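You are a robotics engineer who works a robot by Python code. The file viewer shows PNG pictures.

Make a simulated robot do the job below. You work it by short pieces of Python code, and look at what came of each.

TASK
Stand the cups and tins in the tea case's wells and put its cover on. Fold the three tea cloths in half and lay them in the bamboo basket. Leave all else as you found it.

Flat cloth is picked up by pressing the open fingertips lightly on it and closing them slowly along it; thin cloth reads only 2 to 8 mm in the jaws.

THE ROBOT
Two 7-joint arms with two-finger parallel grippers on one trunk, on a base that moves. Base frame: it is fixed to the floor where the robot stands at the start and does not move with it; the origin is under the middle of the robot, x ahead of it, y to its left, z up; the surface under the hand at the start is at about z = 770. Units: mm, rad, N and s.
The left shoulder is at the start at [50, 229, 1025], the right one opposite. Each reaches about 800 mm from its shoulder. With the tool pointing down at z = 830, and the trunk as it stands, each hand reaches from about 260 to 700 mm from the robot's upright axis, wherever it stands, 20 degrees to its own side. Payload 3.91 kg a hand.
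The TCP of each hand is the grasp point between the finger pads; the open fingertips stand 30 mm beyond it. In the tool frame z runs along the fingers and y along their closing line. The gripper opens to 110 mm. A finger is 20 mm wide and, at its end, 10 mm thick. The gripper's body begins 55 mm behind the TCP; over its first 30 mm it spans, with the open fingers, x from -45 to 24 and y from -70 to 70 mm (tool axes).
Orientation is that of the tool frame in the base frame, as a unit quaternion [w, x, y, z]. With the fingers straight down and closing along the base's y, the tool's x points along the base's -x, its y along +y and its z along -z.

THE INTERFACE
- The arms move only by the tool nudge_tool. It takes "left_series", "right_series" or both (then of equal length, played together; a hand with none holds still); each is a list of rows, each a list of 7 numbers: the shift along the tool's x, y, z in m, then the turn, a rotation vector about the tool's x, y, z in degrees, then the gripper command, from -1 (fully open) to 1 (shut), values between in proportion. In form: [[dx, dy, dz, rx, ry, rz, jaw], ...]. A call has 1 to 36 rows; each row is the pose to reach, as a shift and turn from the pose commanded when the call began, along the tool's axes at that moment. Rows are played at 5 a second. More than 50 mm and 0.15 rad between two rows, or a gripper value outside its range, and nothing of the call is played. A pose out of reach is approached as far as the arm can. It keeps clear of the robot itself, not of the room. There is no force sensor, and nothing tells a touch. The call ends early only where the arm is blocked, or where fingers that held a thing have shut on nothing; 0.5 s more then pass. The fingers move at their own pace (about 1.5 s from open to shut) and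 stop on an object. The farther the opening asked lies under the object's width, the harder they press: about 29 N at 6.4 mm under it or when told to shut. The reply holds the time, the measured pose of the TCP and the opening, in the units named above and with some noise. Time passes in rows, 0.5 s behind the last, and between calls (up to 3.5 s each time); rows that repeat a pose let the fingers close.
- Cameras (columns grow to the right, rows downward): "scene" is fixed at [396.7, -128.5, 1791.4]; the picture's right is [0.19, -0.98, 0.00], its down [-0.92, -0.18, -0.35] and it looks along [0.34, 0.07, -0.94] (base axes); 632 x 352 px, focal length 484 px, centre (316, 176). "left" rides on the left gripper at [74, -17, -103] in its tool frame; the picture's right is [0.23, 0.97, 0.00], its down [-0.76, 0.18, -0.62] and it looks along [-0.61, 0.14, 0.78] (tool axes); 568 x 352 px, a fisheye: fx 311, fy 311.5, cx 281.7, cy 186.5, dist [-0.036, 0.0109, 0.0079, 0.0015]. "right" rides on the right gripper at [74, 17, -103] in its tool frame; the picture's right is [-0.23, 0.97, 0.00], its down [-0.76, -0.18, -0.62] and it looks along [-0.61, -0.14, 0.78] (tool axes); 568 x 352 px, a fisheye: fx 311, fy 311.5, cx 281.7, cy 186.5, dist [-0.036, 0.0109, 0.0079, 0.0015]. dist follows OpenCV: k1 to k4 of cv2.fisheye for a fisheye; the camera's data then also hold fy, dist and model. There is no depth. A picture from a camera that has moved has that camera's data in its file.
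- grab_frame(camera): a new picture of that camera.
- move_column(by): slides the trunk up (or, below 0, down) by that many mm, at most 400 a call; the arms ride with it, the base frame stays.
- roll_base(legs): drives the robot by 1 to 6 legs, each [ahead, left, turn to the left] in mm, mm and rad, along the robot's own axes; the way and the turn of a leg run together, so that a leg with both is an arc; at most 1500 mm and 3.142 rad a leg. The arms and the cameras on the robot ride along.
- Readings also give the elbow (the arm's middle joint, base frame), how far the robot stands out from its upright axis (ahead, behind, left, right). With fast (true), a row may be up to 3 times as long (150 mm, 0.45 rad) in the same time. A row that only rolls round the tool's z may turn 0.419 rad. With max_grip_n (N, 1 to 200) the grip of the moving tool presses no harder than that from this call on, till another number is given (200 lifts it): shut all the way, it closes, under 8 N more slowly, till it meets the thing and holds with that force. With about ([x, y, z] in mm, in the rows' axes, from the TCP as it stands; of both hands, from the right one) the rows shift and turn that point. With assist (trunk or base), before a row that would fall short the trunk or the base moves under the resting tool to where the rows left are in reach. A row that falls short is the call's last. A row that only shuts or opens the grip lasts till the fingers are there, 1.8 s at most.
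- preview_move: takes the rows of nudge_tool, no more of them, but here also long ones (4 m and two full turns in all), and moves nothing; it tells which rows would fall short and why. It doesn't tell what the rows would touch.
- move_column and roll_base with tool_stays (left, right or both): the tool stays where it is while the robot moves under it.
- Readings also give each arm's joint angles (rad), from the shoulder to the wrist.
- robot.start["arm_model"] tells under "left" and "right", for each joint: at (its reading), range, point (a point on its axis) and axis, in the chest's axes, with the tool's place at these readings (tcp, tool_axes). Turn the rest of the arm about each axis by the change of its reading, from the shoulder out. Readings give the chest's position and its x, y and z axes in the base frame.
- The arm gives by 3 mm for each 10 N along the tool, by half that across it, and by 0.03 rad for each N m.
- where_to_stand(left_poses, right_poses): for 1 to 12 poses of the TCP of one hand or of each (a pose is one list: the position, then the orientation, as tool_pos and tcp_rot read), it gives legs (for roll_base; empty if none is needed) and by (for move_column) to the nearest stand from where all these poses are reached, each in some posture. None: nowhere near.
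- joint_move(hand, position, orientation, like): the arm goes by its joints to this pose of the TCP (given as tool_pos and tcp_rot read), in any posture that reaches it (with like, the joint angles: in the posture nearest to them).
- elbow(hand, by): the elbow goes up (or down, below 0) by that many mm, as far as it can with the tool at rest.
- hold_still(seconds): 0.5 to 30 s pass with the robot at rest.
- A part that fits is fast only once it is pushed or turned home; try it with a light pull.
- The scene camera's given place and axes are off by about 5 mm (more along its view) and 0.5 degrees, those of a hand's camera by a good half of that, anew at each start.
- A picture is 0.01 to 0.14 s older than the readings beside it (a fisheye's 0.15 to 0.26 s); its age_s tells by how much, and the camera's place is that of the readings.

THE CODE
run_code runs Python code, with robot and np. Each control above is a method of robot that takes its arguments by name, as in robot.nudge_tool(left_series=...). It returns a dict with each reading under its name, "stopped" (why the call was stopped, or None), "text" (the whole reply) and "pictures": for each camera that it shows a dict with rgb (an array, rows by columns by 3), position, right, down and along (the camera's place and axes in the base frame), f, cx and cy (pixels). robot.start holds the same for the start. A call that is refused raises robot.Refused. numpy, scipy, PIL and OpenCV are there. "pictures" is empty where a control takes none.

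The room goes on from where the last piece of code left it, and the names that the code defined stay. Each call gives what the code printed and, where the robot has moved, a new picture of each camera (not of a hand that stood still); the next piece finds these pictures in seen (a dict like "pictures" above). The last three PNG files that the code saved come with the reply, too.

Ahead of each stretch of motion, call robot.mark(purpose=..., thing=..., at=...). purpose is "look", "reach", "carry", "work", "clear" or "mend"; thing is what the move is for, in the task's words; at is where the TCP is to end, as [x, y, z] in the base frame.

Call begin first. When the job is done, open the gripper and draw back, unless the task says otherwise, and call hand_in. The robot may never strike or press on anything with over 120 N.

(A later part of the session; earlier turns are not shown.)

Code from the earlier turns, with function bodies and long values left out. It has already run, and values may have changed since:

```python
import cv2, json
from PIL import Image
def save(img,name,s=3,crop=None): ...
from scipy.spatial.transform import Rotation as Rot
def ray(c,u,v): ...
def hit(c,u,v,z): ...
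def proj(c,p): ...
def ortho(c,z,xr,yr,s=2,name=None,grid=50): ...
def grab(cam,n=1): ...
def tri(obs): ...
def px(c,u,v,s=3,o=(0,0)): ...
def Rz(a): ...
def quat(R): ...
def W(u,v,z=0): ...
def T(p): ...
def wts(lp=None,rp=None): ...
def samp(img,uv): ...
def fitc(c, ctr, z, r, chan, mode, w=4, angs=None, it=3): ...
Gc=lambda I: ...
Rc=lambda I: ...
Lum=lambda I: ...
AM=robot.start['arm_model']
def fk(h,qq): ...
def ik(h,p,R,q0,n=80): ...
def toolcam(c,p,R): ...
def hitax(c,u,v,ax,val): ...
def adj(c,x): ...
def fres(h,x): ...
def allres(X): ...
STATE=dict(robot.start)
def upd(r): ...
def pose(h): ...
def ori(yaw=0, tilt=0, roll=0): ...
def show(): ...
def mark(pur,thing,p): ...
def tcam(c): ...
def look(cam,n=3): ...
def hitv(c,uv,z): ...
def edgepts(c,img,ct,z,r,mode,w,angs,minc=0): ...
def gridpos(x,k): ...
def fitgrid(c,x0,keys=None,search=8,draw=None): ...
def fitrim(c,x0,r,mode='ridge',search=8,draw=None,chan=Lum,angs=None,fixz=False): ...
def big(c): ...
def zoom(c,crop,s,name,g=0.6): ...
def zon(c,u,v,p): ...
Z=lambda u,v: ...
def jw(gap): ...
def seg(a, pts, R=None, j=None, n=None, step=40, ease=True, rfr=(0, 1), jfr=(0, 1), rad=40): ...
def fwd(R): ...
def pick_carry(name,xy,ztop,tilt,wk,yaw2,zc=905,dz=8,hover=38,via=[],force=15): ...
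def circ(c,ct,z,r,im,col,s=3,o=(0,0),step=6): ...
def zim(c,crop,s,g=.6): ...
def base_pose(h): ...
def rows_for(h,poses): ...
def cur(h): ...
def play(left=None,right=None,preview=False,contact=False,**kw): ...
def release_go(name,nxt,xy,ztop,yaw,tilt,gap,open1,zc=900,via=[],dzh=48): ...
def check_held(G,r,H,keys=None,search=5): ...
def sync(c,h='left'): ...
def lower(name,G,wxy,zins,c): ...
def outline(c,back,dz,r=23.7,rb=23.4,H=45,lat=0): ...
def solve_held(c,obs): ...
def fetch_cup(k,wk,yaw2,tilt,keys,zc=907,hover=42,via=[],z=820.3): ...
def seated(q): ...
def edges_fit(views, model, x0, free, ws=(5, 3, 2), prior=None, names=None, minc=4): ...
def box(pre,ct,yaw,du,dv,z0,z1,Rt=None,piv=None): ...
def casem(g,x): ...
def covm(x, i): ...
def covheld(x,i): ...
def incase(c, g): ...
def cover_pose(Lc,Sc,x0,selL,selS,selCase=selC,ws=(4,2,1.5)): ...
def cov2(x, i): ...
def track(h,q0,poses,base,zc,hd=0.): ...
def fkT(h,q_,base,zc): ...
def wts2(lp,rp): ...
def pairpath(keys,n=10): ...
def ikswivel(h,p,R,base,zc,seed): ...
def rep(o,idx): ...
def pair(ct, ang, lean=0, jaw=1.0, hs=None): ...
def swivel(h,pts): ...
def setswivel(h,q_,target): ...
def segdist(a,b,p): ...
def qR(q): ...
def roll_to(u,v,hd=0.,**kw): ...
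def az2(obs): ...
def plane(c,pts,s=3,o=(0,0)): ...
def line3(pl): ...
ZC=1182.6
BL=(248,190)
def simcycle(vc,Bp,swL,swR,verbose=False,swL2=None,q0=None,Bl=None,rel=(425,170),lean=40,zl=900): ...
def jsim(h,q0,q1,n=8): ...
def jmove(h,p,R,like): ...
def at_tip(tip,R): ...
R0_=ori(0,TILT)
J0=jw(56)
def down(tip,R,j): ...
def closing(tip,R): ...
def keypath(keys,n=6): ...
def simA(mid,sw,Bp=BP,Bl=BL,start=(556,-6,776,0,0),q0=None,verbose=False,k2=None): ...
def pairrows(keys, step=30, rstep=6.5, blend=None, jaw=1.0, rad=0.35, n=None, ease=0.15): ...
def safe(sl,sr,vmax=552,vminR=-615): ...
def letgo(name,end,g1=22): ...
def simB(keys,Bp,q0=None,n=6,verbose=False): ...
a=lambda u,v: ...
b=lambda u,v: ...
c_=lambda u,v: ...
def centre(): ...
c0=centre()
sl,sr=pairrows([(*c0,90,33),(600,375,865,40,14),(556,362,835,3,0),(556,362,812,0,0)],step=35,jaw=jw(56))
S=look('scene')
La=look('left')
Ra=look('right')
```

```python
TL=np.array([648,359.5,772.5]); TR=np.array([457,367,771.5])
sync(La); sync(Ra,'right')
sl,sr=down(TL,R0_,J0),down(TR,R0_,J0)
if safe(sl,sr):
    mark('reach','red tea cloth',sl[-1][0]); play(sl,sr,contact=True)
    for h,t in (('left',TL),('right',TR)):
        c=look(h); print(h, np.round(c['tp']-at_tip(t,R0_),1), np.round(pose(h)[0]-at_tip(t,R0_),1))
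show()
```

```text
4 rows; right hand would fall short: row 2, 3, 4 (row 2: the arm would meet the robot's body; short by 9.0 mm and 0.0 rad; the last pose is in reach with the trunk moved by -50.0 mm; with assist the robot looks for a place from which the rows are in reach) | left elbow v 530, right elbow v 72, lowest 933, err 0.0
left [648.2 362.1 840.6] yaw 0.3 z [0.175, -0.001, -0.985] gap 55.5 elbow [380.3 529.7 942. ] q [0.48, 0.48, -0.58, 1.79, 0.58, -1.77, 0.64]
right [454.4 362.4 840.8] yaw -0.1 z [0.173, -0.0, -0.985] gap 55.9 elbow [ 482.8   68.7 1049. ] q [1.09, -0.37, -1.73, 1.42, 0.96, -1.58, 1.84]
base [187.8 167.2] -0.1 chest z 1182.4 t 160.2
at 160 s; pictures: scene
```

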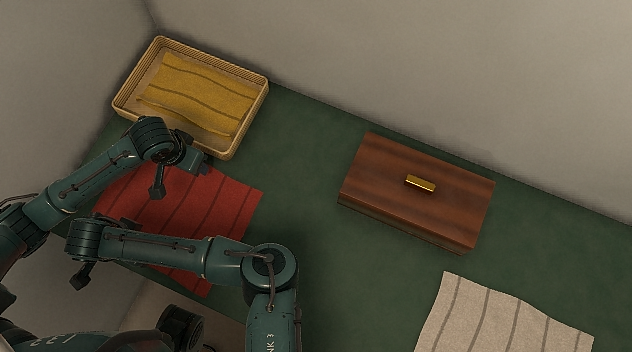

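```python
for d in ([0,0,0],[5,0,0],[10,0,0],[20,0,0],[0,-10,0],[0,-20,0],[0,10,0]):
    print(d,play(None,down(TR+d,R0_,J0),preview=True)[:200])
for yaw,tilt in ((0,0),(0,5),(0,20),(5,10),(-5,10)):
    R_=ori(yaw,tilt); s_=seg(cur('right'),[at_tip(TR,R_)],R_,n=4); print(yaw,tilt,play(None,s_,preview=True)[:200])
for lean in (-10,-5,5,10):
    R_=pair((0,0,0),0,lean)['right'][1]; s_=seg(cur('right'),[at_tip(TR,R_)],R_,n=4); print('lean',lean,play(None,s_,preview=True)[:200])
print({k:v for k,v in STATE.items() if 'stand' in k or 'chest' in k or 'out' in k})
```

```text
[0, 0, 0] right hand would fall short: row 2, 3, 4 (row 2: the arm would meet the robot's body; short by 9.0 mm and 0.0 rad; the last pose is in reach with the trunk moved by -50.0 mm; with assist the robot loo
[5, 0, 0] right hand would fall short: row 2, 3, 4 (row 2: the arm would meet the robot's body; short by 3.0 mm and 0.0 rad; the last pose is in reach with the trunk moved by -50.0 mm; with assist the robot loo
[10, 0, 0] right hand would fall short: row 3, 4 (row 3: the arm would meet the robot's body; short by 4.0 mm and 0.0 rad; the last pose is in reach with the trunk moved by -50.0 mm; with assist the robot looks 
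[20, 0, 0] every row is in reach
[0, -10, 0] every row is in reach
[0, -20, 0] every row is in reach
[0, 10, 0] right hand would fall short: row 1, 2, 3, 4 (row 1: the arm would meet the robot's body; short by 13.0 mm and 0.0 rad; no clear posture reaches the last pose from here; it does with the base 0.0 mm ah
0 0 every row is in reach
0 5 every row is in reach
0 20 right hand would fall short: row 2, 3, 4 (row 2: the arm would meet the robot's body; short by 3.0 mm and 0.017 rad; no clear posture reaches the last pose from here; it does with the base 0.0 mm ahea
5 10 every row is in reach
-5 10 right hand would fall short: row 3, 4 (row 3: the arm would meet the robot's body; short by 9.0 mm and 0.017 rad; the last pose is in reach with the trunk moved by -50.0 mm; with assist the robot look
lean -10 every row is in reach
lean -5 every row is in reach
lean 5 right hand would fall short: row 2, 3, 4 (row 2: the arm would meet the robot's body; short by 9.0 mm and 0.017 rad; no clear posture reaches the last pose from here; it does with the base 0.0 mm ahea
lean 10 right hand would fall short: row 2, 3, 4 (row 2: the arm would meet the robot's body; short by 13.0 mm and 0.052 rad; no clear posture reaches the last pose from here; it does with the base 0.0 mm ahe
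{'stands out': [500.0, 300.0, 440.0, 300.0], 'chest position': [217.8, 121.0, 1182.4], 'chest axes': [[0.9738, -0.2273, -0.0001], [0.2273, 0.9738, 0.0], [0.0001, -0.0001, 1.0]], "left joints allow a turn about the tool's z of": [4.014, -0.524], "right joints allow a turn about the tool's z of": [1.047, -3.491], 'right hand out of reach, approached as far as the arm can': 'row 12 (row 12: joint 1, 2 at its end (1 is at the shoulder); short by 20.0 mm and 0.0 rad)'}
at 160 s; pictures: scene
```

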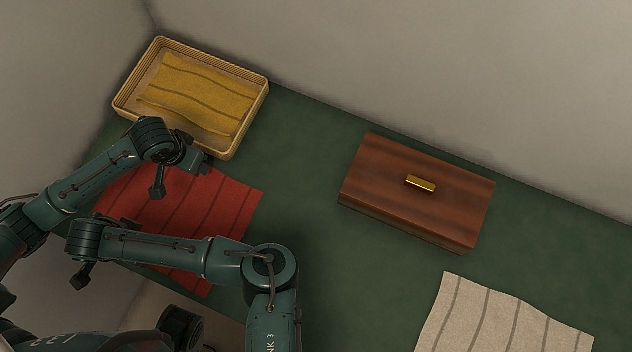

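```python
RR_=ori(0,4)
TR=np.array([459,366.5,771.5])
def down2(h,tip,R,j):
    R0=cur(h)[1]; rv=Rot.from_matrix(R@R0.T).as_rotvec(); out=[]
    for d,f in ((22,.6),(9,1),(2,1),(0,1)):
        Rr=Rot.from_rotvec(rv*f).as_matrix()@R0; out.append((at_tip(tip+[0,0,d],Rr),Rr,j))
    return out
for d in ([0,0,0],[0,5,0],[0,0,-5],[0,8,-3]):
    print(d,end=' '); safe(down2('left',TL,R0_,J0),down2('right',TR+d,RR_,J0))
HS=95
Bp=(187.8,167.2)
```

```text
[0, 0, 0] 4 rows; every row is in reach | left elbow v 530, right elbow v 70, lowest 933, err 0.0
[0, 5, 0] 4 rows; right hand would fall short: row 2, 3, 4 (row 2: the arm would meet the robot's body; short by 7.0 mm and 0.017 rad; the last pose is in reach with the trunk moved by -50.0 mm; with assist the robot looks for a place from which the rows are in reach) | left elbow v 530, right elbow v 71, lowest 933, err 0.0
[0, 0, -5] 4 rows; every row is in reach | left elbow v 530, right elbow v 70, lowest 933, err 0.0
[0, 8, -3] 4 rows; right hand would fall short: row 1, 2, 3, 4 (row 1: the arm would meet the robot's body; short by 9.0 mm and 0.017 rad; the last pose is in reach with the trunk moved by -50.0 mm; with assist the robot looks for a place from which the rows are in reach) | left elbow v 530, right elbow v 72, lowest 933, err 2.1
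at 160 s; pictures: scene
```

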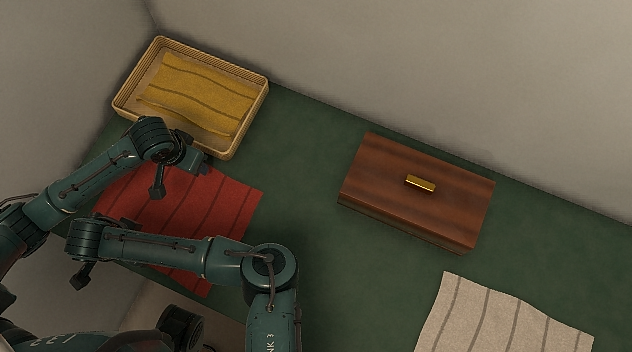

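```python
TR=np.array([460,365.5,771.0])
sync(La); sync(Ra,'right')
sl,sr=down2('left',TL,R0_,J0),down2('right',TR,RR_,J0)
if safe(sl,sr):
    mark('reach','red tea cloth',sl[-1][0]); play(sl,sr,contact=True)
    for h,t,R_ in (('left',TL,R0_),('right',TR,RR_)):
        c=look(h); print(h, np.round(c['tp']-at_tip(t,R_),1), np.round(pose(h)[0]-at_tip(t,R_),1))
show()
```

```text
4 rows; every row is in reach | left elbow v 530, right elbow v 69, lowest 933, err 0.0
left rows 4 at [642.3 359.4 804.5] err [-0.5 -0.1  2.5] rot err 0.30 gap 55.5 elbow [366.2 528.2 932.9]
right rows 4 at [457.7 365.2 803.4] err [-0.2 -0.3  2.5] rot err 0.23 gap 55.9 elbow [ 474.8   69.  1034.1]
left [-0.8 -0.2  2.5] [-0.5 -0.1  2.5]
right [ 0.1 -0.4  2.6] [-0.2 -0.3  2.5]
left [642.3 359.4 804.5] yaw -0.2 z [0.177, -0.002, -0.984] gap 55.5 elbow [366.2 528.2 932.9] q [0.43, 0.48, -0.61, 1.75, 0.54, -1.68, 0.62]
right [457.7 365.2 803.4] yaw -0.0 z [0.07, 0.004, -0.998] gap 55.9 elbow [ 474.8   69.  1034.1] q [1.03, -0.37, -1.75, 1.29, 1.01, -1.47, 1.74]
base [187.8 167.3] -0.1 chest z 1181.6 t 161.2
at 161 s; pictures: scene, right, left
```

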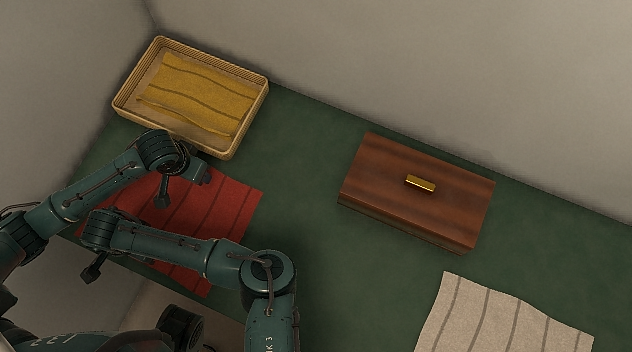

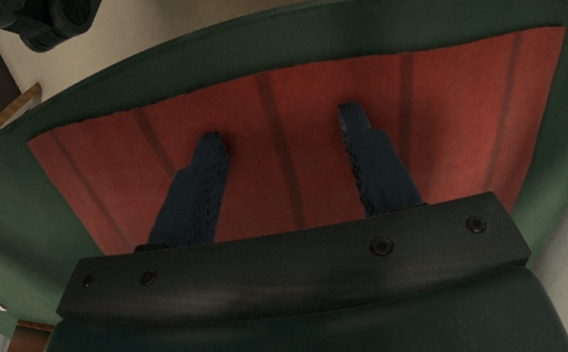

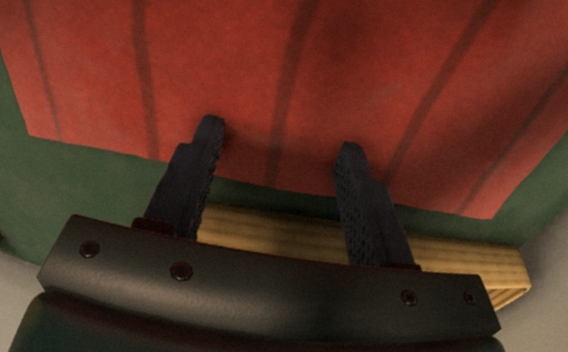

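```python
mark('work','red tea cloth',at_tip(TL,R0_))
play(closing(TL,R0_),closing(TR,RR_),contact=True); show()
```

```text
left rows 8 at [642.  357.7 804.4] err [-0.8 -1.8  2.4] rot err 0.53 gap 2.3 elbow [366.4 527.4 933. ]
right rows 8 at [458.  363.7 804.9] err [ 0.1 -1.8  4. ] rot err 0.30 gap 7.2 elbow [ 474.8   69.  1034.1]
left [642.  357.7 804.4] yaw -0.5 z [0.177, -0.005, -0.984] gap 2.3 elbow [366.4 527.4 933. ] q [0.43, 0.48, -0.61, 1.75, 0.54, -1.67, 0.62]
right [458.  363.7 804.9] yaw 0.2 z [0.071, -0.004, -0.997] gap 7.2 elbow [ 474.8   69.  1034.1] q [1.03, -0.37, -1.75, 1.29, 1.01, -1.48, 1.74]
base [187.8 167.2] -0.1 chest z 1181.2 t 165.8
at 166 s; pictures: scene, right, left
```

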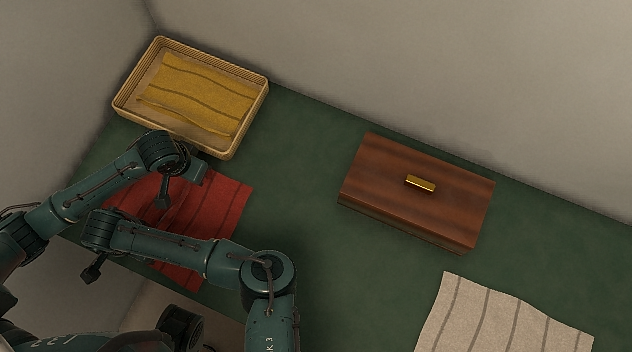

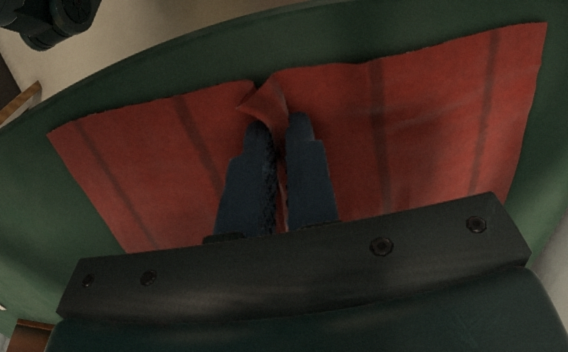

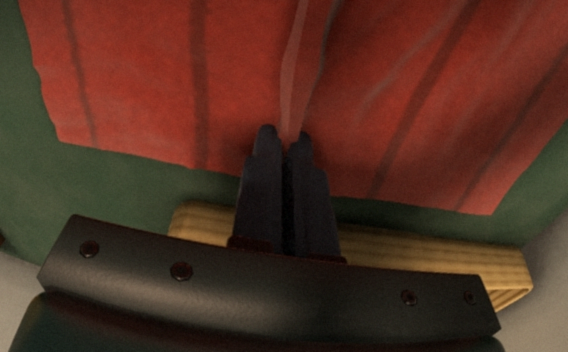

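```python
Lb=look('left'); Rb=look('right')
a=ortho(Lb,776,(520,720),(190,540),3,None,25); b=ortho(Rb,776,(390,560),(190,540),3,None,25)
Image.fromarray(np.vstack([a,b])).save('o.png')
Image.fromarray(np.hstack([cv2.resize(Lb['rgb'][0:250,180:400],None,fx=3,fy=3,interpolation=cv2.INTER_CUBIC),cv2.resize(Rb['rgb'][0:250,170:390],None,fx=3,fy=3,interpolation=cv2.INTER_CUBIC)])).save('z.png')
c0=centre(); print(c0)
for mid in [(612,337,960,90,40),(600,340,960,80,35),(620,360,962,90,42),(640,380,965,90,42)]:
    simB([(553.5,362.5,773,0,0),(553.5,362.5,900,0,0),mid],Bp,n=8)
```

```text
[553.7 360.6 774.9]
(187.8, 167.2) err 0.0 1.8 margin 0.02 0.02 elb v 550 R -76 z 904 clear 115 end sw 25 102 [309.4 514.3 904.3] [ 547.2  -76.4 1205.8]
(187.8, 167.2) err 0.0 1.8 margin 0.02 0.02 elb v 550 R -49 z 913 clear 115 end sw 26 99 [320.2 527.3 913.2] [ 547.8  -49.1 1197.6]
(187.8, 167.2) err 0.0 1.8 margin 0.02 0.02 elb v 556 R -52 z 904 clear 115 end sw 25 104 [297.1 521.3 904.5] [ 547.3  -52.5 1208. ]
(187.8, 167.2) err 0.0 1.8 margin 0.02 0.02 elb v 559 R -39 z 910 clear 115 end sw 26 103 [307.1 527.6 909.7] [ 546.7  -38.5 1205.7]
at 166 s; pictures: o.png, z.png
```

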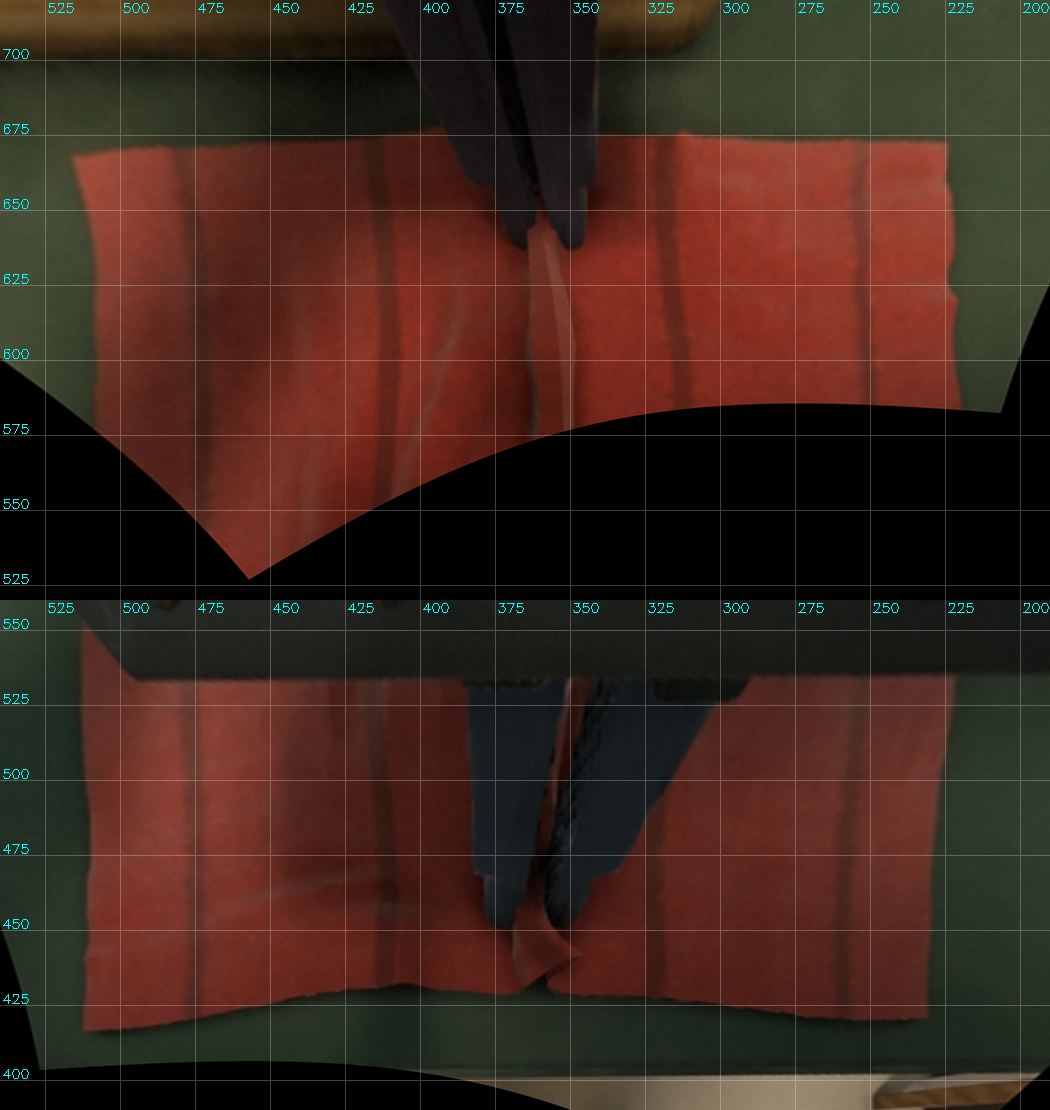

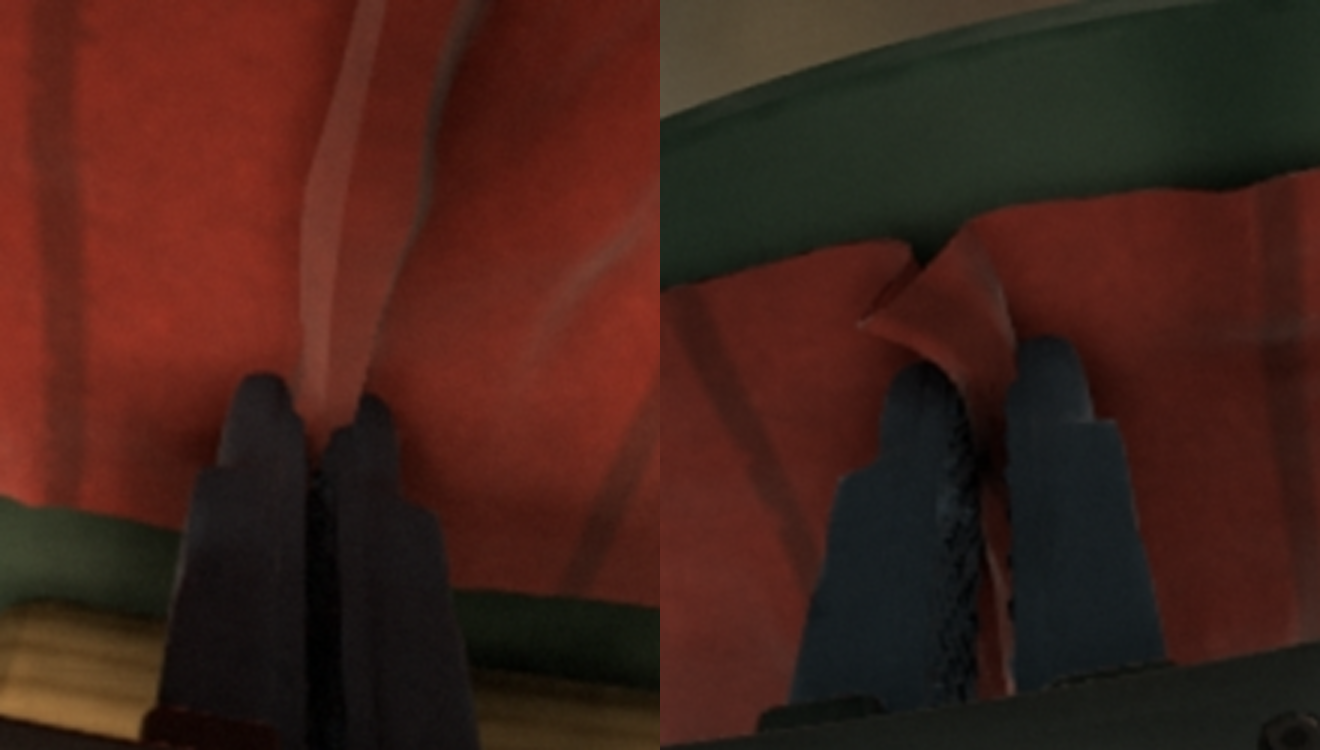

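```python
st=(553.7,361,773,0,0)
for keys in ([st,(553.7,356,885,0,0),(580,330,975,70,35)],[st,(553.7,350,895,0,5),(575,320,975,60,35)],[st,(556,345,900,0,8),(590,320,980,80,40)],[st,(556,345,900,0,8),(590,310,980,90,42)]):
    q1=simB(keys,Bp,n=8)
    m=keys[-1]; d=np.array(BL)-Bp
    simB([(m[0]+d[0],m[1]+d[1],*m[2:]),(780,415,988,90,42),(880,449,985,90,42),(890,451,945,90,42),(752,451,806,90,33),(725,451,886,90,33)],BL,q0=q1,n=6)
    print()
```

```text
(187.8, 167.2) err 0.0 0.0 margin 0.02 0.03 elb v 536 R -21 z 911 clear 115 end sw 23 98 [328.6 515.7 910.6] [ 545.1  -20.5 1201.8]
(248, 190) err 0.0 0.0 margin 0.06 0.12 elb v 554 R -15 z 900 clear 190 end sw 27 98 [356.1 553.8 908.7] [ 599.3   28.  1147.6]

(187.8, 167.2) err 0.0 6.5 margin 0.03 0.02 elb v 531 R 3 z 910 clear 115 end sw 21 94 [335.9 507.9 909.8] [ 541.6    2.9 1183.2]
(248, 190) err 0.0 0.0 margin 0.09 0.12 elb v 542 R -13 z 896 clear 190 end sw 24 96 [357.5 542.1 903.6] [ 598.9   26.4 1141.7]

(187.8, 167.2) err 4.1 22.2 margin 0.02 0.02 elb v 531 R -57 z 902 clear 115 end sw 21 99 [322.5 500.2 902.3] [ 547.6  -57.3 1204.8]
(248, 190) err 0.0 0.0 margin 0.07 0.12 elb v 553 R -36 z 900 clear 190 end sw 26 96 [356.2 553.1 908.5] [ 599.    26.7 1142.7]

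(187.8, 167.2) err 17.8 22.2 margin 0.02 0.02 elb v 531 R -96 z 882 clear 115 end sw 3 103 [315.4 398.4 881.8] [ 544.4  -96.2 1218.7]
(248, 190) err 0.0 0.0 margin 0.02 0.12 elb v 473 R -67 z 881 clear 188 end sw 7 98 [370.7 472.6 885.3] [ 599.4   28.6 1149.8]
at 166 s; pictures: none, as the robot has not moved
```

```python
for keys in ([st,(553.7,356,885,0,0),(585,325,978,68,37)],[st,(553.7,354,890,0,0),(590,322,980,66,37)],[st,(553.7,356,890,0,0),(590,325,980,60,35)]):
    sl,sr=pairrows(keys,step=27); print(safe(sl,sr))
    q1={h:track(h,STATE[h+'_joint angles'],s,Bp,ZC)[-1][0] for h,s in (('left',sl),('right',sr))}
    m=keys[-1]; d=np.array(BL)-Bp
    simB([(m[0]+d[0],m[1]+d[1],*m[2:]),(780,415,988,90,42),(880,449,985,90,42),(890,451,945,90,42),(752,451,806,90,33),(725,451,886,90,33)],BL,q0=q1,n=6)
    print('sep',np.round([np.linalg.norm((a[0]+30*a[1][:,2])-(b[0]+30*b[1][:,2])) for a,b in zip(sl,sr)]))
```

```text
19 rows; every row is in reach | left elbow v 532, right elbow v -16, lowest 907, err 0.0
True
(248, 190) err 0.0 0.0 margin 0.09 0.12 elb v 545 R -14 z 897 clear 190 end sw 24 98 [357.2 544.5 904.6] [ 599.4   28.5 1149.5]
sep [188. 188. 188. 189. 189. 189. 189. 189. 189. 189. 189. 190. 190. 190. 190. 190. 190. 190. 190.]
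19 rows; every row is in reach | left elbow v 534, right elbow v -14, lowest 911, err 0.0
True
(248, 190) err 0.0 0.0 margin 0.11 0.12 elb v 549 R -14 z 898 clear 190 end sw 25 98 [356.7 549.  906.6] [ 599.4   28.4 1149. ]
sep [188. 188. 188. 189. 189. 189. 189. 189. 189. 189. 189. 190. 190. 190. 190. 190. 190. 190. 190.]
18 rows; every row is in reach | left elbow v 535, right elbow v 1, lowest 918, err 0.0
True
(248, 190) err 0.0 0.0 margin 0.11 0.12 elb v 549 R -12 z 898 clear 190 end sw 25 98 [356.7 548.9 906.5] [ 599.3   28.  1147.7]
sep [188. 188. 188. 189. 189. 189. 189. 189. 189. 189. 190. 190. 190. 190. 190. 190. 190. 190.]
at 166 s; pictures: scene
```

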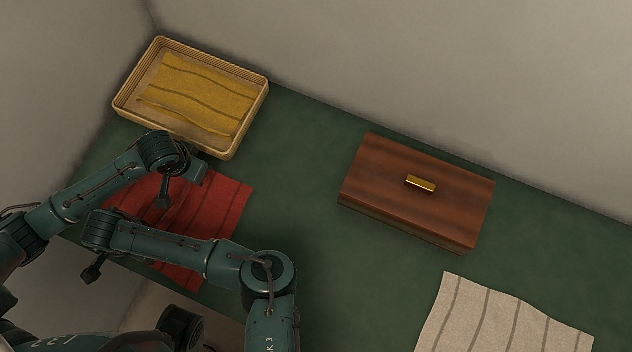

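```python
HS=93.7
MID=(585,325,978,68,37)
sl,sr=pairrows([st,(553.7,356,885,0,0),MID],step=27)
if safe(sl,sr):
    mark('work','red tea cloth',sl[-1][0]); play(sl,sr)
show()
```

```text
19 rows; every row is in reach | left elbow v 533, right elbow v -15, lowest 907, err 0.0
left rows 19 at [643.7 363.4 924.2] err [ 42.  -50.3 -77.4] rot err 65.32 gap 2.3 elbow [405.8 547.9 971. ]
right rows 19 at [462.  336.8 925.4] err [-69.5  96.9 -76.2] rot err 65.27 gap 6.5 elbow [ 506.6   59.  1092.8]
STOPPED stopped in row 9 (left hand): the arm was blocked; the commanded pose is now the measured one
left [643.7 363.4 924.2] yaw 10.0 z [0.176, -0.075, -0.981] gap 2.3 elbow [405.8 547.9 971. ] q [0.62, 0.55, -0.54, 1.92, 0.8, -1.92, 0.91]
right [462.  336.8 925.4] yaw 11.1 z [0.144, -0.071, -0.987] gap 6.5 elbow [ 506.6   59.  1092.8] q [1.25, -0.34, -1.58, 1.55, 1.15, -1.77, 1.66]
base [187.8 167.4] -0.1 chest z 1181.6 t 168.7
at 169 s; pictures: scene, right, left
```

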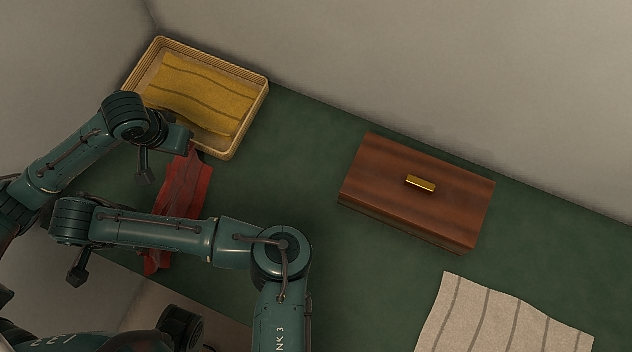

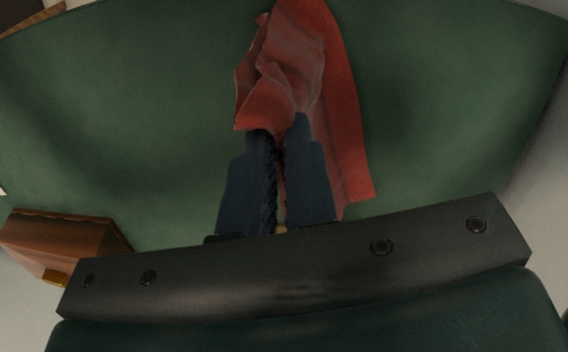

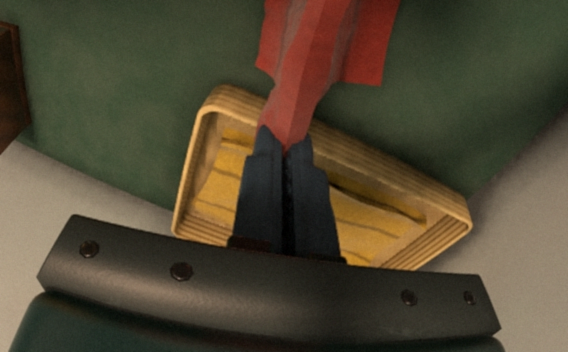

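```python
print(STATE.get('text'))
print([k for k in STATE])
S=look('scene'); save(S['rgb'],'s.png',2)
qL=np.array(STATE['left_joint angles'])
print(AM['left']['range'])
o=track('left',[0.43,0.48,-0.61,1.75,0.54,-1.67,0.62],sl,Bp,ZC)
for i,x in enumerate(o[:13]): print(i+1,np.round(sl[i][0]),np.round(x[0],2),np.round(x[2][3]))
```

```text
t: 0.0
left_tool_pos: [492.5, 10.2, 959.8]
left_tcp_rot: [0.002, 0.001, 1.0, -0.004]
left_finger_gap: 109.8
left_joint angles: [1.817, 0.202, -1.527, 1.312, -1.36, 1.712, -2.012]
left_elbow: [348.1, 271.9, 1100.9]
right_tool_pos: [434.8, -388.9, 970.5]
right_tcp_rot: [0.004, -0.003, 1.0, 0.001]
right_finger_gap: 109.8
right_joint angles: [-0.464, 2.169, 0.492, 1.681, 2.091, -1.463, 0.358]
right_elbow: [147.1, -480.0, 1180.1]
trunk travel left (down, up): [-245.0, 258.0]
robot x, y, heading: [0.8, -1.0, 0.003]
stands out: [540.0, 300.0, 330.0, 550.0]
chest position: [-0.1, 0.1, 1025.1]
chest axes: [[1.0, 0.0, 0.0], [0.0, 1.0, 0.0], [0.0, 0.0, 1.0]]
['stopped', 'text', 't', 'left_tool_pos', 'left_tcp_rot', 'left_finger_gap', 'left_joint angles', 'left_elbow', 'right_tool_pos', 'right_tcp_rot', 'right_finger_gap', 'right_joint angles', 'right_elbow', 'trunk travel left (down, up)', 'robot x, y, heading', 'stands out', 'chest position', 'chest axes', 'pictures', 'arm_model', "left joints allow a turn about the tool's z of", "right joints allow a turn about the tool's z of", 'right hand out of reach, approached as far as the arm can', 'stopped in row 9 (left hand)']
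[[-1.15192, 2.96706], [-0.40143, 2.56563], [-2.56563, 2.56563], [0.03491, 2.51327], [-2.86234, 2.86234], [-2.00713, 2.00713], [-3.00197, 3.00197]]
1 [643. 359. 807.] [ 0.4  0.5 -0.6  1.8  0.5 -1.7  0.6] [369. 529. 934.]
2 [643. 359. 821.] [ 0.4  0.5 -0.6  1.8  0.6 -1.7  0.6] [373. 529. 937.]
3 [643. 358. 844.] [ 0.5  0.5 -0.6  1.8  0.6 -1.8  0.7] [380. 530. 941.]
4 [643. 357. 871.] [ 0.5  0.5 -0.6  1.9  0.6 -1.9  0.7] [390. 529. 946.]
5 [643. 358. 896.] [ 0.5  0.5 -0.5  1.9  0.6 -1.9  0.7] [398. 528. 951.]
6 [645. 364. 913.] [ 0.6  0.5 -0.5  1.9  0.7 -2.   0.8] [400. 527. 952.]
7 [645. 370. 925.] [ 0.5  0.5 -0.4  1.9  0.7 -2.   0.8] [399. 527. 952.]
8 [645. 377. 935.] [ 0.5  0.5 -0.4  2.   0.7 -2.   0.9] [396. 530. 951.]
9 [644. 384. 943.] [ 0.5  0.5 -0.3  2.   0.7 -2.   1. ] [391. 531. 948.]
10 [642. 390. 950.] [ 0.5  0.5 -0.2  2.   0.7 -2.   1. ] [385. 531. 944.]
11 [639. 396. 957.] [ 0.5  0.5 -0.2  2.1  0.7 -2.   1.1] [378. 530. 940.]
12 [635. 401. 964.] [ 0.4  0.5 -0.1  2.1  0.7 -2.   1.2] [370. 529. 935.]
13 [630. 406. 971.] [ 0.4  0.4 -0.1  2.2  0.7 -2.   1.3] [363. 527. 930.]
at 169 s; pictures: s.png
```

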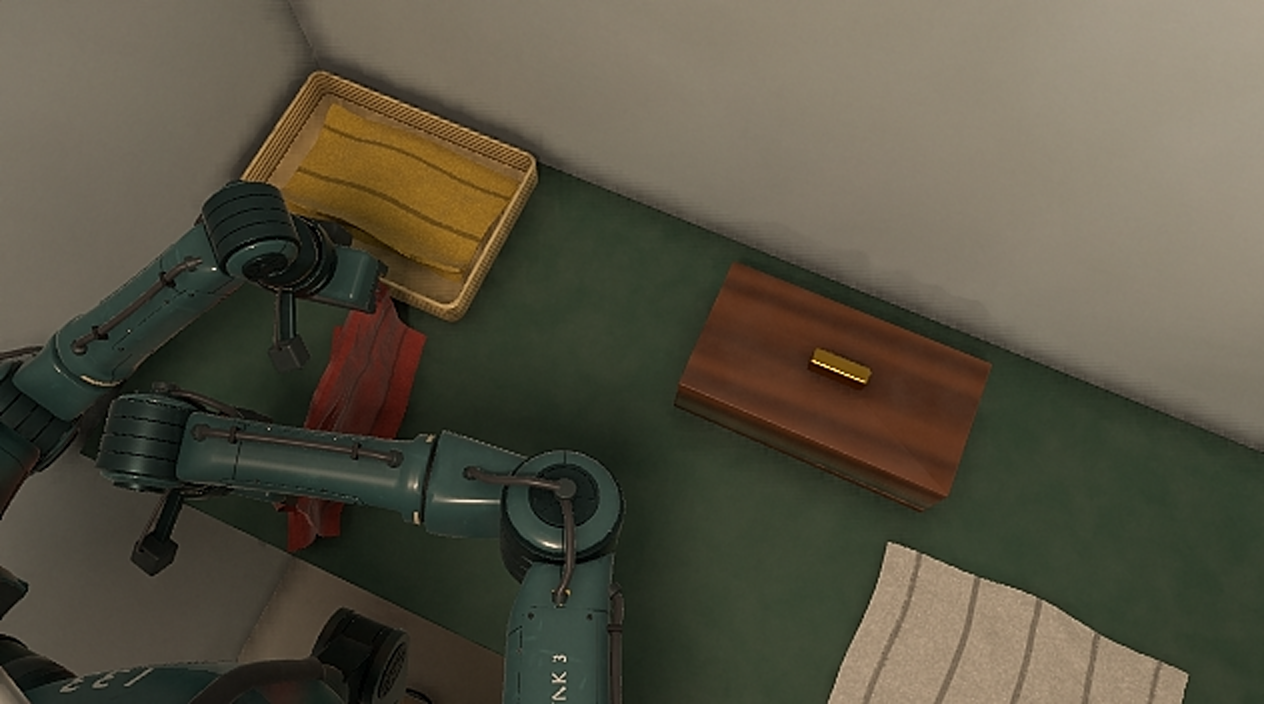

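```python
print(STATE['stopped in row 9 (left hand)'])
import copy
RG0=copy.deepcopy(AM['left']['range'])
def setlim(m):
    r=copy.deepcopy(RG0); r[5][0]=RG0[5][0]+m; AM['left']['range']=r
setlim(0.07)
o=track('left',[0.43,0.48,-0.61,1.75,0.54,-1.67,0.62],sl,Bp,ZC)
for i,x in enumerate(o[:12]): print(i+1,np.round(sl[i][0]),[round(float(y),2) for y in x[0]],np.round(x[2][3]))
c0=centre(); print(c0, swivel('left',fk('left',qL)[2]))
def tr(keys,B=None,q0=None,step=27,pr=True):
    a,b=pairrows(keys,step=step); B=B or Bp
    L=track('left',STATE['left_joint angles'],a,B,ZC); R_=track('right',STATE['right_joint angles'],b,B,ZC)
    if pr:
        print(keys[1:]); print('  q6',[round(float(x[0][5]),2) for x in L[::2]]); print('  ev',[int(x[2][3][1]) for x in L[::2]],'end sw %.0f'%swivel('left',L[-1][2]),np.round(L[-1][2][3]),'err %.1f %.1f'%(max(x[1] for x in L),max(x[1] for x in R_)))
        print('  R q2',[round(float(x[0][1]),2) for x in R_[::2]],'q6',[round(float(x[0][5]),2) for x in R_[::2]])
    return a,b,L,R_
s0=(*c0,10.5,4)
for keys in ([s0,(612,205,978,65,37)],[s0,(575,280,925,30,22),(620,205,978,68,38)],[s0,(585,290,930,25,20),(640,240,978,68,38)],[s0,(600,260,945,35,25),(650,220,980,75,40)]):
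    tr(keys)
```

```text
the arm was blocked; the commanded pose is now the measured one
1 [643. 359. 807.] [0.43, 0.48, -0.61, 1.76, 0.54, -1.68, 0.63] [369. 529. 934.]
2 [643. 359. 821.] [0.44, 0.48, -0.6, 1.79, 0.55, -1.73, 0.64] [373. 529. 937.]
3 [643. 358. 844.] [0.47, 0.48, -0.59, 1.83, 0.58, -1.79, 0.65] [380. 530. 941.]
4 [643. 357. 871.] [0.51, 0.48, -0.57, 1.87, 0.6, -1.87, 0.67] [390. 529. 946.]
5 [643. 358. 896.] [0.56, 0.49, -0.56, 1.9, 0.66, -1.92, 0.72] [400. 533. 955.]
6 [645. 364. 913.] [0.59, 0.53, -0.55, 1.92, 0.74, -1.92, 0.82] [404. 544. 966.]
7 [645. 370. 925.] [0.6, 0.55, -0.51, 1.94, 0.78, -1.92, 0.91] [403. 550. 969.]
8 [645. 377. 935.] [0.58, 0.56, -0.46, 1.96, 0.8, -1.92, 0.98] [399. 554. 969.]
9 [644. 384. 943.] [0.55, 0.57, -0.4, 1.99, 0.81, -1.91, 1.05] [393. 556. 966.]
10 [642. 390. 950.] [0.52, 0.57, -0.34, 2.02, 0.81, -1.91, 1.13] [386. 558. 962.]
11 [639. 396. 957.] [0.48, 0.57, -0.29, 2.07, 0.8, -1.9, 1.21] [378. 560. 958.]
12 [635. 401. 964.] [0.45, 0.57, -0.24, 2.11, 0.79, -1.89, 1.29] [369. 560. 954.]
[557.6 347.9 895.3] 42.21931086392746
[(612, 205, 978, 65, 37)]
  q6 [-1.92, -1.92, -1.91, -1.91, -1.91, -1.91, -1.92]
  ev [547, 541, 532, 521, 508, 491, 484] end sw 30 [403. 485. 935.] err 0.0 0.0
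  R q2 [-0.33, -0.25, -0.16, -0.06, 0.05, 0.17, 0.29] q6 [-1.78, -1.82, -1.86, -1.88, -1.87, -1.83, -1.77]
[(575, 280, 925, 30, 22), (620, 205, 978, 68, 38)]
  q6 [-1.91, -1.89, -1.86, -1.84, -1.85, -1.87, -1.91, -1.92]
  ev [548, 541, 532, 522, 510, 494, 475, 481] end sw 29 [402. 482. 933.] err 0.0 0.0
  R q2 [-0.33, -0.28, -0.21, -0.12, -0.01, 0.12, 0.27, 0.34] q6 [-1.78, -1.84, -1.9, -1.92, -1.9, -1.85, -1.75, -1.69]
[(585, 290, 930, 25, 20), (640, 240, 978, 68, 38)]
  q6 [-1.91, -1.89, -1.86, -1.84, -1.83, -1.84, -1.86, -1.87]
  ev [547, 539, 530, 523, 516, 506, 493, 486] end sw 26 [393. 487. 929.] err 0.0 0.0
  R q2 [-0.33, -0.28, -0.22, -0.14, -0.04, 0.06, 0.18, 0.24] q6 [-1.78, -1.85, -1.91, -1.92, -1.89, -1.83, -1.73, -1.68]
[(600, 260, 945, 35, 25), (650, 220, 980, 75, 40)]
  q6 [-1.91, -1.91, -1.88, -1.86, -1.84, -1.84, -1.87, -1.9]
  ev [547, 538, 526, 515, 505, 496, 482, 468] end sw 25 [398. 466. 926.] err 0.0 0.0
  R q2 [-0.33, -0.27, -0.19, -0.1, 0.0, 0.12, 0.25, 0.37] q6 [-1.78, -1.83, -1.89, -1.92, -1.9, -1.82, -1.7, -1.57]
at 169 s; pictures: none, as the robot has not moved
```

```python
r_=copy.deepcopy(AM['right']['range']); RG0R=copy.deepcopy(r_); r_[5][0]+=0.07; AM['right']['range']=r_
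LAY=[(780,415,988,90,42),(880,449,985,90,42),(890,451,945,90,42),(752,451,806,90,33),(725,451,886,90,33)]
for keys in ([s0,(585,290,930,25,20),(640,240,978,68,38)],[s0,(590,280,930,28,22),(645,215,980,90,42)],[s0,(590,280,930,28,22),(640,240,980,90,48)]):
    a,b,L,R_=tr(keys); m=keys[-1]
    for Bl in ((248,190),(250,170),(250,155)):
        for sw in (None,10):
            q1={'left':L[-1][0] if sw is None else setswivel('left',L[-1][0],sw),'right':R_[-1][0]}; d=np.array(Bl)-Bp
            print('   sw',sw,end=' '); simB([(m[0]+d[0],m[1]+d[1],*m[2:])]+LAY,Bl,q0=q1,n=6)
```

```text
[(585, 290, 930, 25, 20), (640, 240, 978, 68, 38)]
  q6 [-1.91, -1.89, -1.86, -1.84, -1.83, -1.84, -1.86, -1.87]
  ev [547, 539, 530, 523, 516, 506, 493, 486] end sw 26 [393. 487. 929.] err 0.0 0.0
  R q2 [-0.33, -0.28, -0.22, -0.14, -0.04, 0.06, 0.18, 0.24] q6 [-1.78, -1.85, -1.91, -1.91, -1.89, -1.82, -1.73, -1.67]
   sw None (248, 190) err 0.0 0.0 margin 0.08 0.11 elb v 583 R -82 z 913 clear 187 end sw 34 97 [353.9 583.4 925. ] [ 599.    28.9 1146.2]
   sw 10 (248, 190) err 0.0 0.0 margin 0.05 0.11 elb v 535 R -82 z 893 clear 187 end sw 22 97 [358.7 534.5 900.7] [ 599.    28.9 1146.2]
   sw None (250, 170) err 0.0 0.0 margin 0.08 0.03 elb v 571 R -99 z 916 clear 187 end sw 35 97 [348.6 570.9 928.4] [ 595.6   28.4 1144. ]
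   sw 10 (250, 170) err 0.0 0.0 margin 0.05 0.03 elb v 522 R -99 z 895 clear 187 end sw 23 97 [356.2 522.  902.9] [ 595.6   28.4 1144. ]
   sw None (250, 155) err 0.0 8.8 margin 0.09 0.02 elb v 561 R -111 z 918 clear 187 end sw 36 79 [344.8 560.8 931.1] [ 581.6   20.4 1091.6]
   sw 10 (250, 155) err 0.0 8.8 margin 0.05 0.02 elb v 512 R -111 z 897 clear 187 end sw 23 79 [354.4 512.4 904.9] [ 581.6   20.4 1091.6]
[(590, 280, 930, 28, 22), (645, 215, 980, 90, 42)]
  q6 [-1.91, -1.9, -1.86, -1.83, -1.83, -1.85, -1.89, -1.92, -1.92, -1.92]
  ev [548, 540, 530, 522, 514, 505, 492, 512, 559, 562] end sw 70 [ 476.  562. 1072.] err 0.0 0.0
  R q2 [-0.33, -0.29, -0.22, -0.14, -0.04, 0.08, 0.21, 0.36, 0.5, 0.55] q6 [-1.78, -1.83, -1.9, -1.91, -1.88, -1.81, -1.7, -1.55, -1.36, -1.28]
   sw None (248, 190) err 0.0 0.0 margin 0.11 0.11 elb v 708 R -156 z 1078 clear 187 end sw 89 97 [ 389.7  708.4 1116.6] [ 599.    29.1 1147. ]
   sw 10 (248, 190) err 0.0 0.0 margin 0.11 0.11 elb v 708 R -156 z 1078 clear 187 end sw 89 97 [ 389.7  708.4 1116.6] [ 599.    29.1 1147. ]
   sw None (250, 170) err 0.0 0.0 margin 0.11 0.03 elb v 694 R -172 z 1081 clear 187 end sw 91 97 [ 379.2  693.9 1125.5] [ 595.6   28.6 1144.6]
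   sw 10 (250, 170) err 0.0 0.0 margin 0.11 0.03 elb v 694 R -172 z 1081 clear 187 end sw 91 97 [ 379.2  693.9 1125.5] [ 595.6   28.6 1144.6]
   sw None (250, 155) err 0.0 8.8 margin 0.11 0.02 elb v 682 R -185 z 1081 clear 187 end sw 92 79 [ 371.4  682.  1131.4] [ 581.6   20.4 1091.6]
   sw 10 (250, 155) err 0.0 8.8 margin 0.11 0.02 elb v 682 R -185 z 1081 clear 187 end sw 92 79 [ 371.4  682.  1131.4] [ 581.6   20.4 1091.6]
[(590, 280, 930, 28, 22), (640, 240, 980, 90, 48)]
  q6 [-1.91, -1.9, -1.86, -1.82, -1.8, -1.8, -1.81, -1.85, -1.9, -1.92]
  ev [548, 540, 530, 524, 520, 514, 503, 488, 470, 449] end sw 20 [354. 449. 899.] err 0.0 0.0
  R q2 [-0.33, -0.29, -0.22, -0.15, -0.07, 0.02, 0.12, 0.24, 0.37, 0.42] q6 [-1.78, -1.83, -1.9, -1.92, -1.9, -1.84, -1.74, -1.6, -1.42, -1.35]
   sw None (248, 190) err 0.0 0.0 margin 0.04 0.11 elb v 563 R -125 z 903 clear 187 end sw 29 101 [355.4 563.  913.3] [ 599.3   32.4 1158.2]
   sw 10 (248, 190) err 0.0 0.0 margin 0.04 0.11 elb v 563 R -125 z 903 clear 187 end sw 29 101 [355.4 563.  913.3] [ 599.3   32.4 1158.2]
   sw None (250, 170) err 0.0 0.0 margin 0.05 0.02 elb v 552 R -142 z 903 clear 187 end sw 30 100 [351.  551.8 916.9] [ 595.9   31.4 1154.7]
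   sw 10 (250, 170) err 0.0 0.0 margin 0.05 0.02 elb v 552 R -142 z 903 clear 187 end sw 30 100 [351.  551.8 916.9] [ 595.9   31.4 1154.7]
   sw None (250, 155) err 0.0 8.8 margin 0.05 0.02 elb v 543 R -154 z 903 clear 187 end sw 31 79 [347.8 542.9 919.9] [ 581.6   20.4 1091.6]
   sw 10 (250, 155) err 0.0 8.8 margin 0.05 0.02 elb v 543 R -154 z 903 clear 187 end sw 31 79 [347.8 542.9 919.9] [ 581.6   20.4 1091.6]
at 169 s; pictures: none, as the robot has not moved
```

```python
keys=[s0,(585,290,930,25,20),(640,240,978,68,38)]
a,b,L,R_=tr(keys,pr=False); m=keys[-1]
LAY=[(780,400,988,90,42),(880,447,985,90,42),(890,449,945,90,42),(752,449,806,90,33),(738,449,828,90,33),(735,420,885,90,33)]
for Bl in ((250,175),(238,180)):
  for sw in (None,15,5):
    ql=L[-1][0] if sw is None else setswivel('left',L[-1][0],sw)
    e=fkT('left',ql,Bp,ZC)[2][3]; d=np.array(Bl)-Bp
    P_=keypath([(m[0]+d[0],m[1]+d[1],*m[2:])]+LAY,6)
    o=track('left',ql,P_['left'],Bl,ZC); o2=track('right',R_[-1][0],P_['right'],Bl,ZC)
    print(Bl,sw,'got %.0f'%swivel('left',fk('left',ql)[2]),np.round(e),[round(float(y),2) for y in ql],'ev',[int(x[2][3][1]) for x in o[5::6]],'q6',[round(float(x[0][5]),2) for x in o[5::6]],'Rq4 %.2f err %.1f'%(min(x[0][3] for x in o2),max(x[1] for x in o2)))
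```

```text
(250, 175) None got 26 [393. 487. 929.] [0.49, 0.32, -0.4, 2.22, 0.28, -1.87, 1.83] ev [544, 541, 536, 554, 561, 557] q6 [-1.76, -1.53, -1.41, -1.35, -1.42, -1.64] Rq4 0.73 err 0.0
(250, 175) 15 got 16 [383. 444. 912.] [0.43, 0.18, -0.3, 2.22, 0.16, -1.91, 1.66] ev [500, 507, 503, 509, 514, 509] q6 [-1.79, -1.56, -1.44, -1.38, -1.46, -1.68] Rq4 0.73 err 0.0
(250, 175) 5 got 16 [383. 444. 912.] [0.43, 0.18, -0.3, 2.22, 0.16, -1.91, 1.66] ev [500, 507, 503, 509, 514, 509] q6 [-1.79, -1.56, -1.44, -1.38, -1.46, -1.68] Rq4 0.73 err 0.0
(238, 180) None got 26 [393. 487. 929.] [0.49, 0.32, -0.4, 2.22, 0.28, -1.87, 1.83] ev [544, 540, 536, 556, 563, 558] q6 [-1.74, -1.51, -1.39, -1.35, -1.42, -1.63] Rq4 0.65 err 0.0
(238, 180) 15 got 16 [383. 444. 912.] [0.43, 0.18, -0.3, 2.22, 0.16, -1.91, 1.66] ev [501, 507, 504, 512, 517, 511] q6 [-1.77, -1.54, -1.42, -1.38, -1.46, -1.67] Rq4 0.65 err 0.0
(238, 180) 5 got 16 [383. 444. 912.] [0.43, 0.18, -0.3, 2.22, 0.16, -1.91, 1.66] ev [501, 507, 504, 512, 517, 511] q6 [-1.77, -1.54, -1.42, -1.38, -1.46, -1.67] Rq4 0.65 err 0.0
at 169 s; pictures: none, as the robot has not moved
```

```python
keys=[s0,(585,288,930,25,20),(640,238,980,66,42)]
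a,b,L,R_=tr(keys,step=25)
safe.__defaults__=(530,-615)
if safe(a,b,vmax=549):
    mark('carry','red tea cloth',a[-1][0]); play(a,b)
show(); print(swivel('left',fk('left',STATE['left_joint angles'])[2]))
```

```text
[(585, 288, 930, 25, 20), (640, 238, 980, 66, 42)]
  q6 [-1.91, -1.9, -1.86, -1.83, -1.81, -1.79, -1.78, -1.78]
  ev [547, 539, 529, 522, 516, 507, 495, 488] end sw 25 [380. 488. 922.] err 0.0 0.0
  R q2 [-0.33, -0.28, -0.22, -0.15, -0.07, 0.02, 0.13, 0.18] q6 [-1.78, -1.85, -1.91, -1.91, -1.9, -1.85, -1.77, -1.72]
15 rows; every row is in reach | left elbow v 548, right elbow v -100, lowest 921, err 0.0
left rows 15 at [651.4 342.6 940.7] err [ -6.6  15.7 -61.3] rot err 56.37 gap 2.3 elbow [411.7 549.  977.9]
right rows 15 at [476.8 296.6 941.3] err [-104.9  140.9  -60.7] rot err 56.09 gap 2.7 elbow [ 524.6   39.4 1138. ]
STOPPED stopped in row 5 (left hand): the arm was blocked; the commanded pose is now the measured one
left [651.4 342.6 940.7] yaw 17.3 z [0.219, -0.173, -0.96] gap 2.3 elbow [411.7 549.  977.9] q [0.65, 0.55, -0.55, 1.93, 0.87, -1.84, 1.09]
right [476.8 296.6 941.3] yaw 18.6 z [0.2, -0.162, -0.966] gap 2.7 elbow [ 524.6   39.4 1138. ] q [1.42, -0.27, -1.66, 1.65, 1.29, -1.76, 1.57]
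base [187.8 167.4] -0.1 chest z 1182.6 t 171.1
42.75379380313003
at 171 s; pictures: scene, right, left
```

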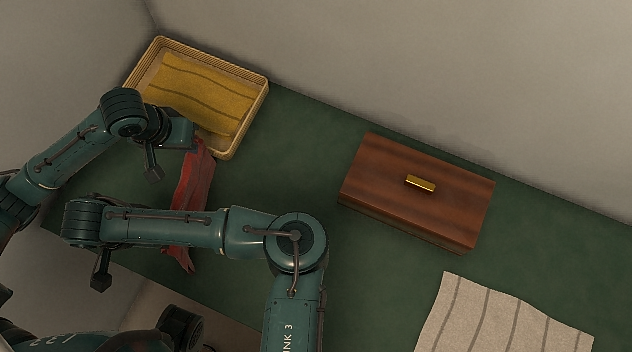

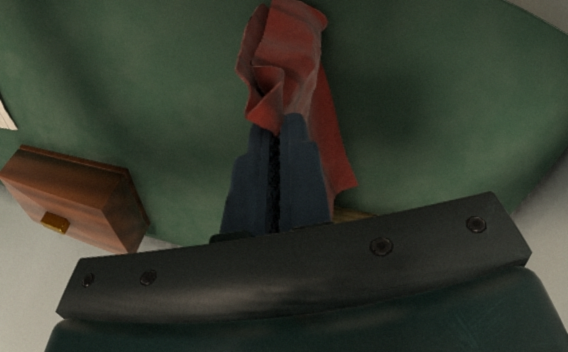

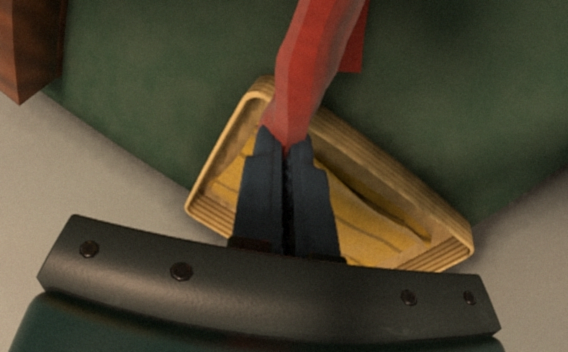

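```python
p_=pose('left')[0]+[0,-102,0]
mark('mend','red tea cloth',p_); roll_to(188,65); show()
print(centre())
```

```text
left [651.2 240.7 940.7] yaw 17.3 z [0.221, -0.172, -0.96] gap 2.3 elbow [411.4 447.5 978.1] q [0.65, 0.55, -0.55, 1.93, 0.87, -1.83, 1.09]
right [476.8 194.9 941.4] yaw 18.6 z [0.2, -0.162, -0.966] gap 2.7 elbow [ 524.6  -62.2 1137.9] q [1.42, -0.27, -1.66, 1.65, 1.29, -1.76, 1.57]
base [187.  67.] -0.1 chest z 1182.7 t 172.8
[570.3 212.8 912.2]
at 173 s; pictures: scene, right, left
```

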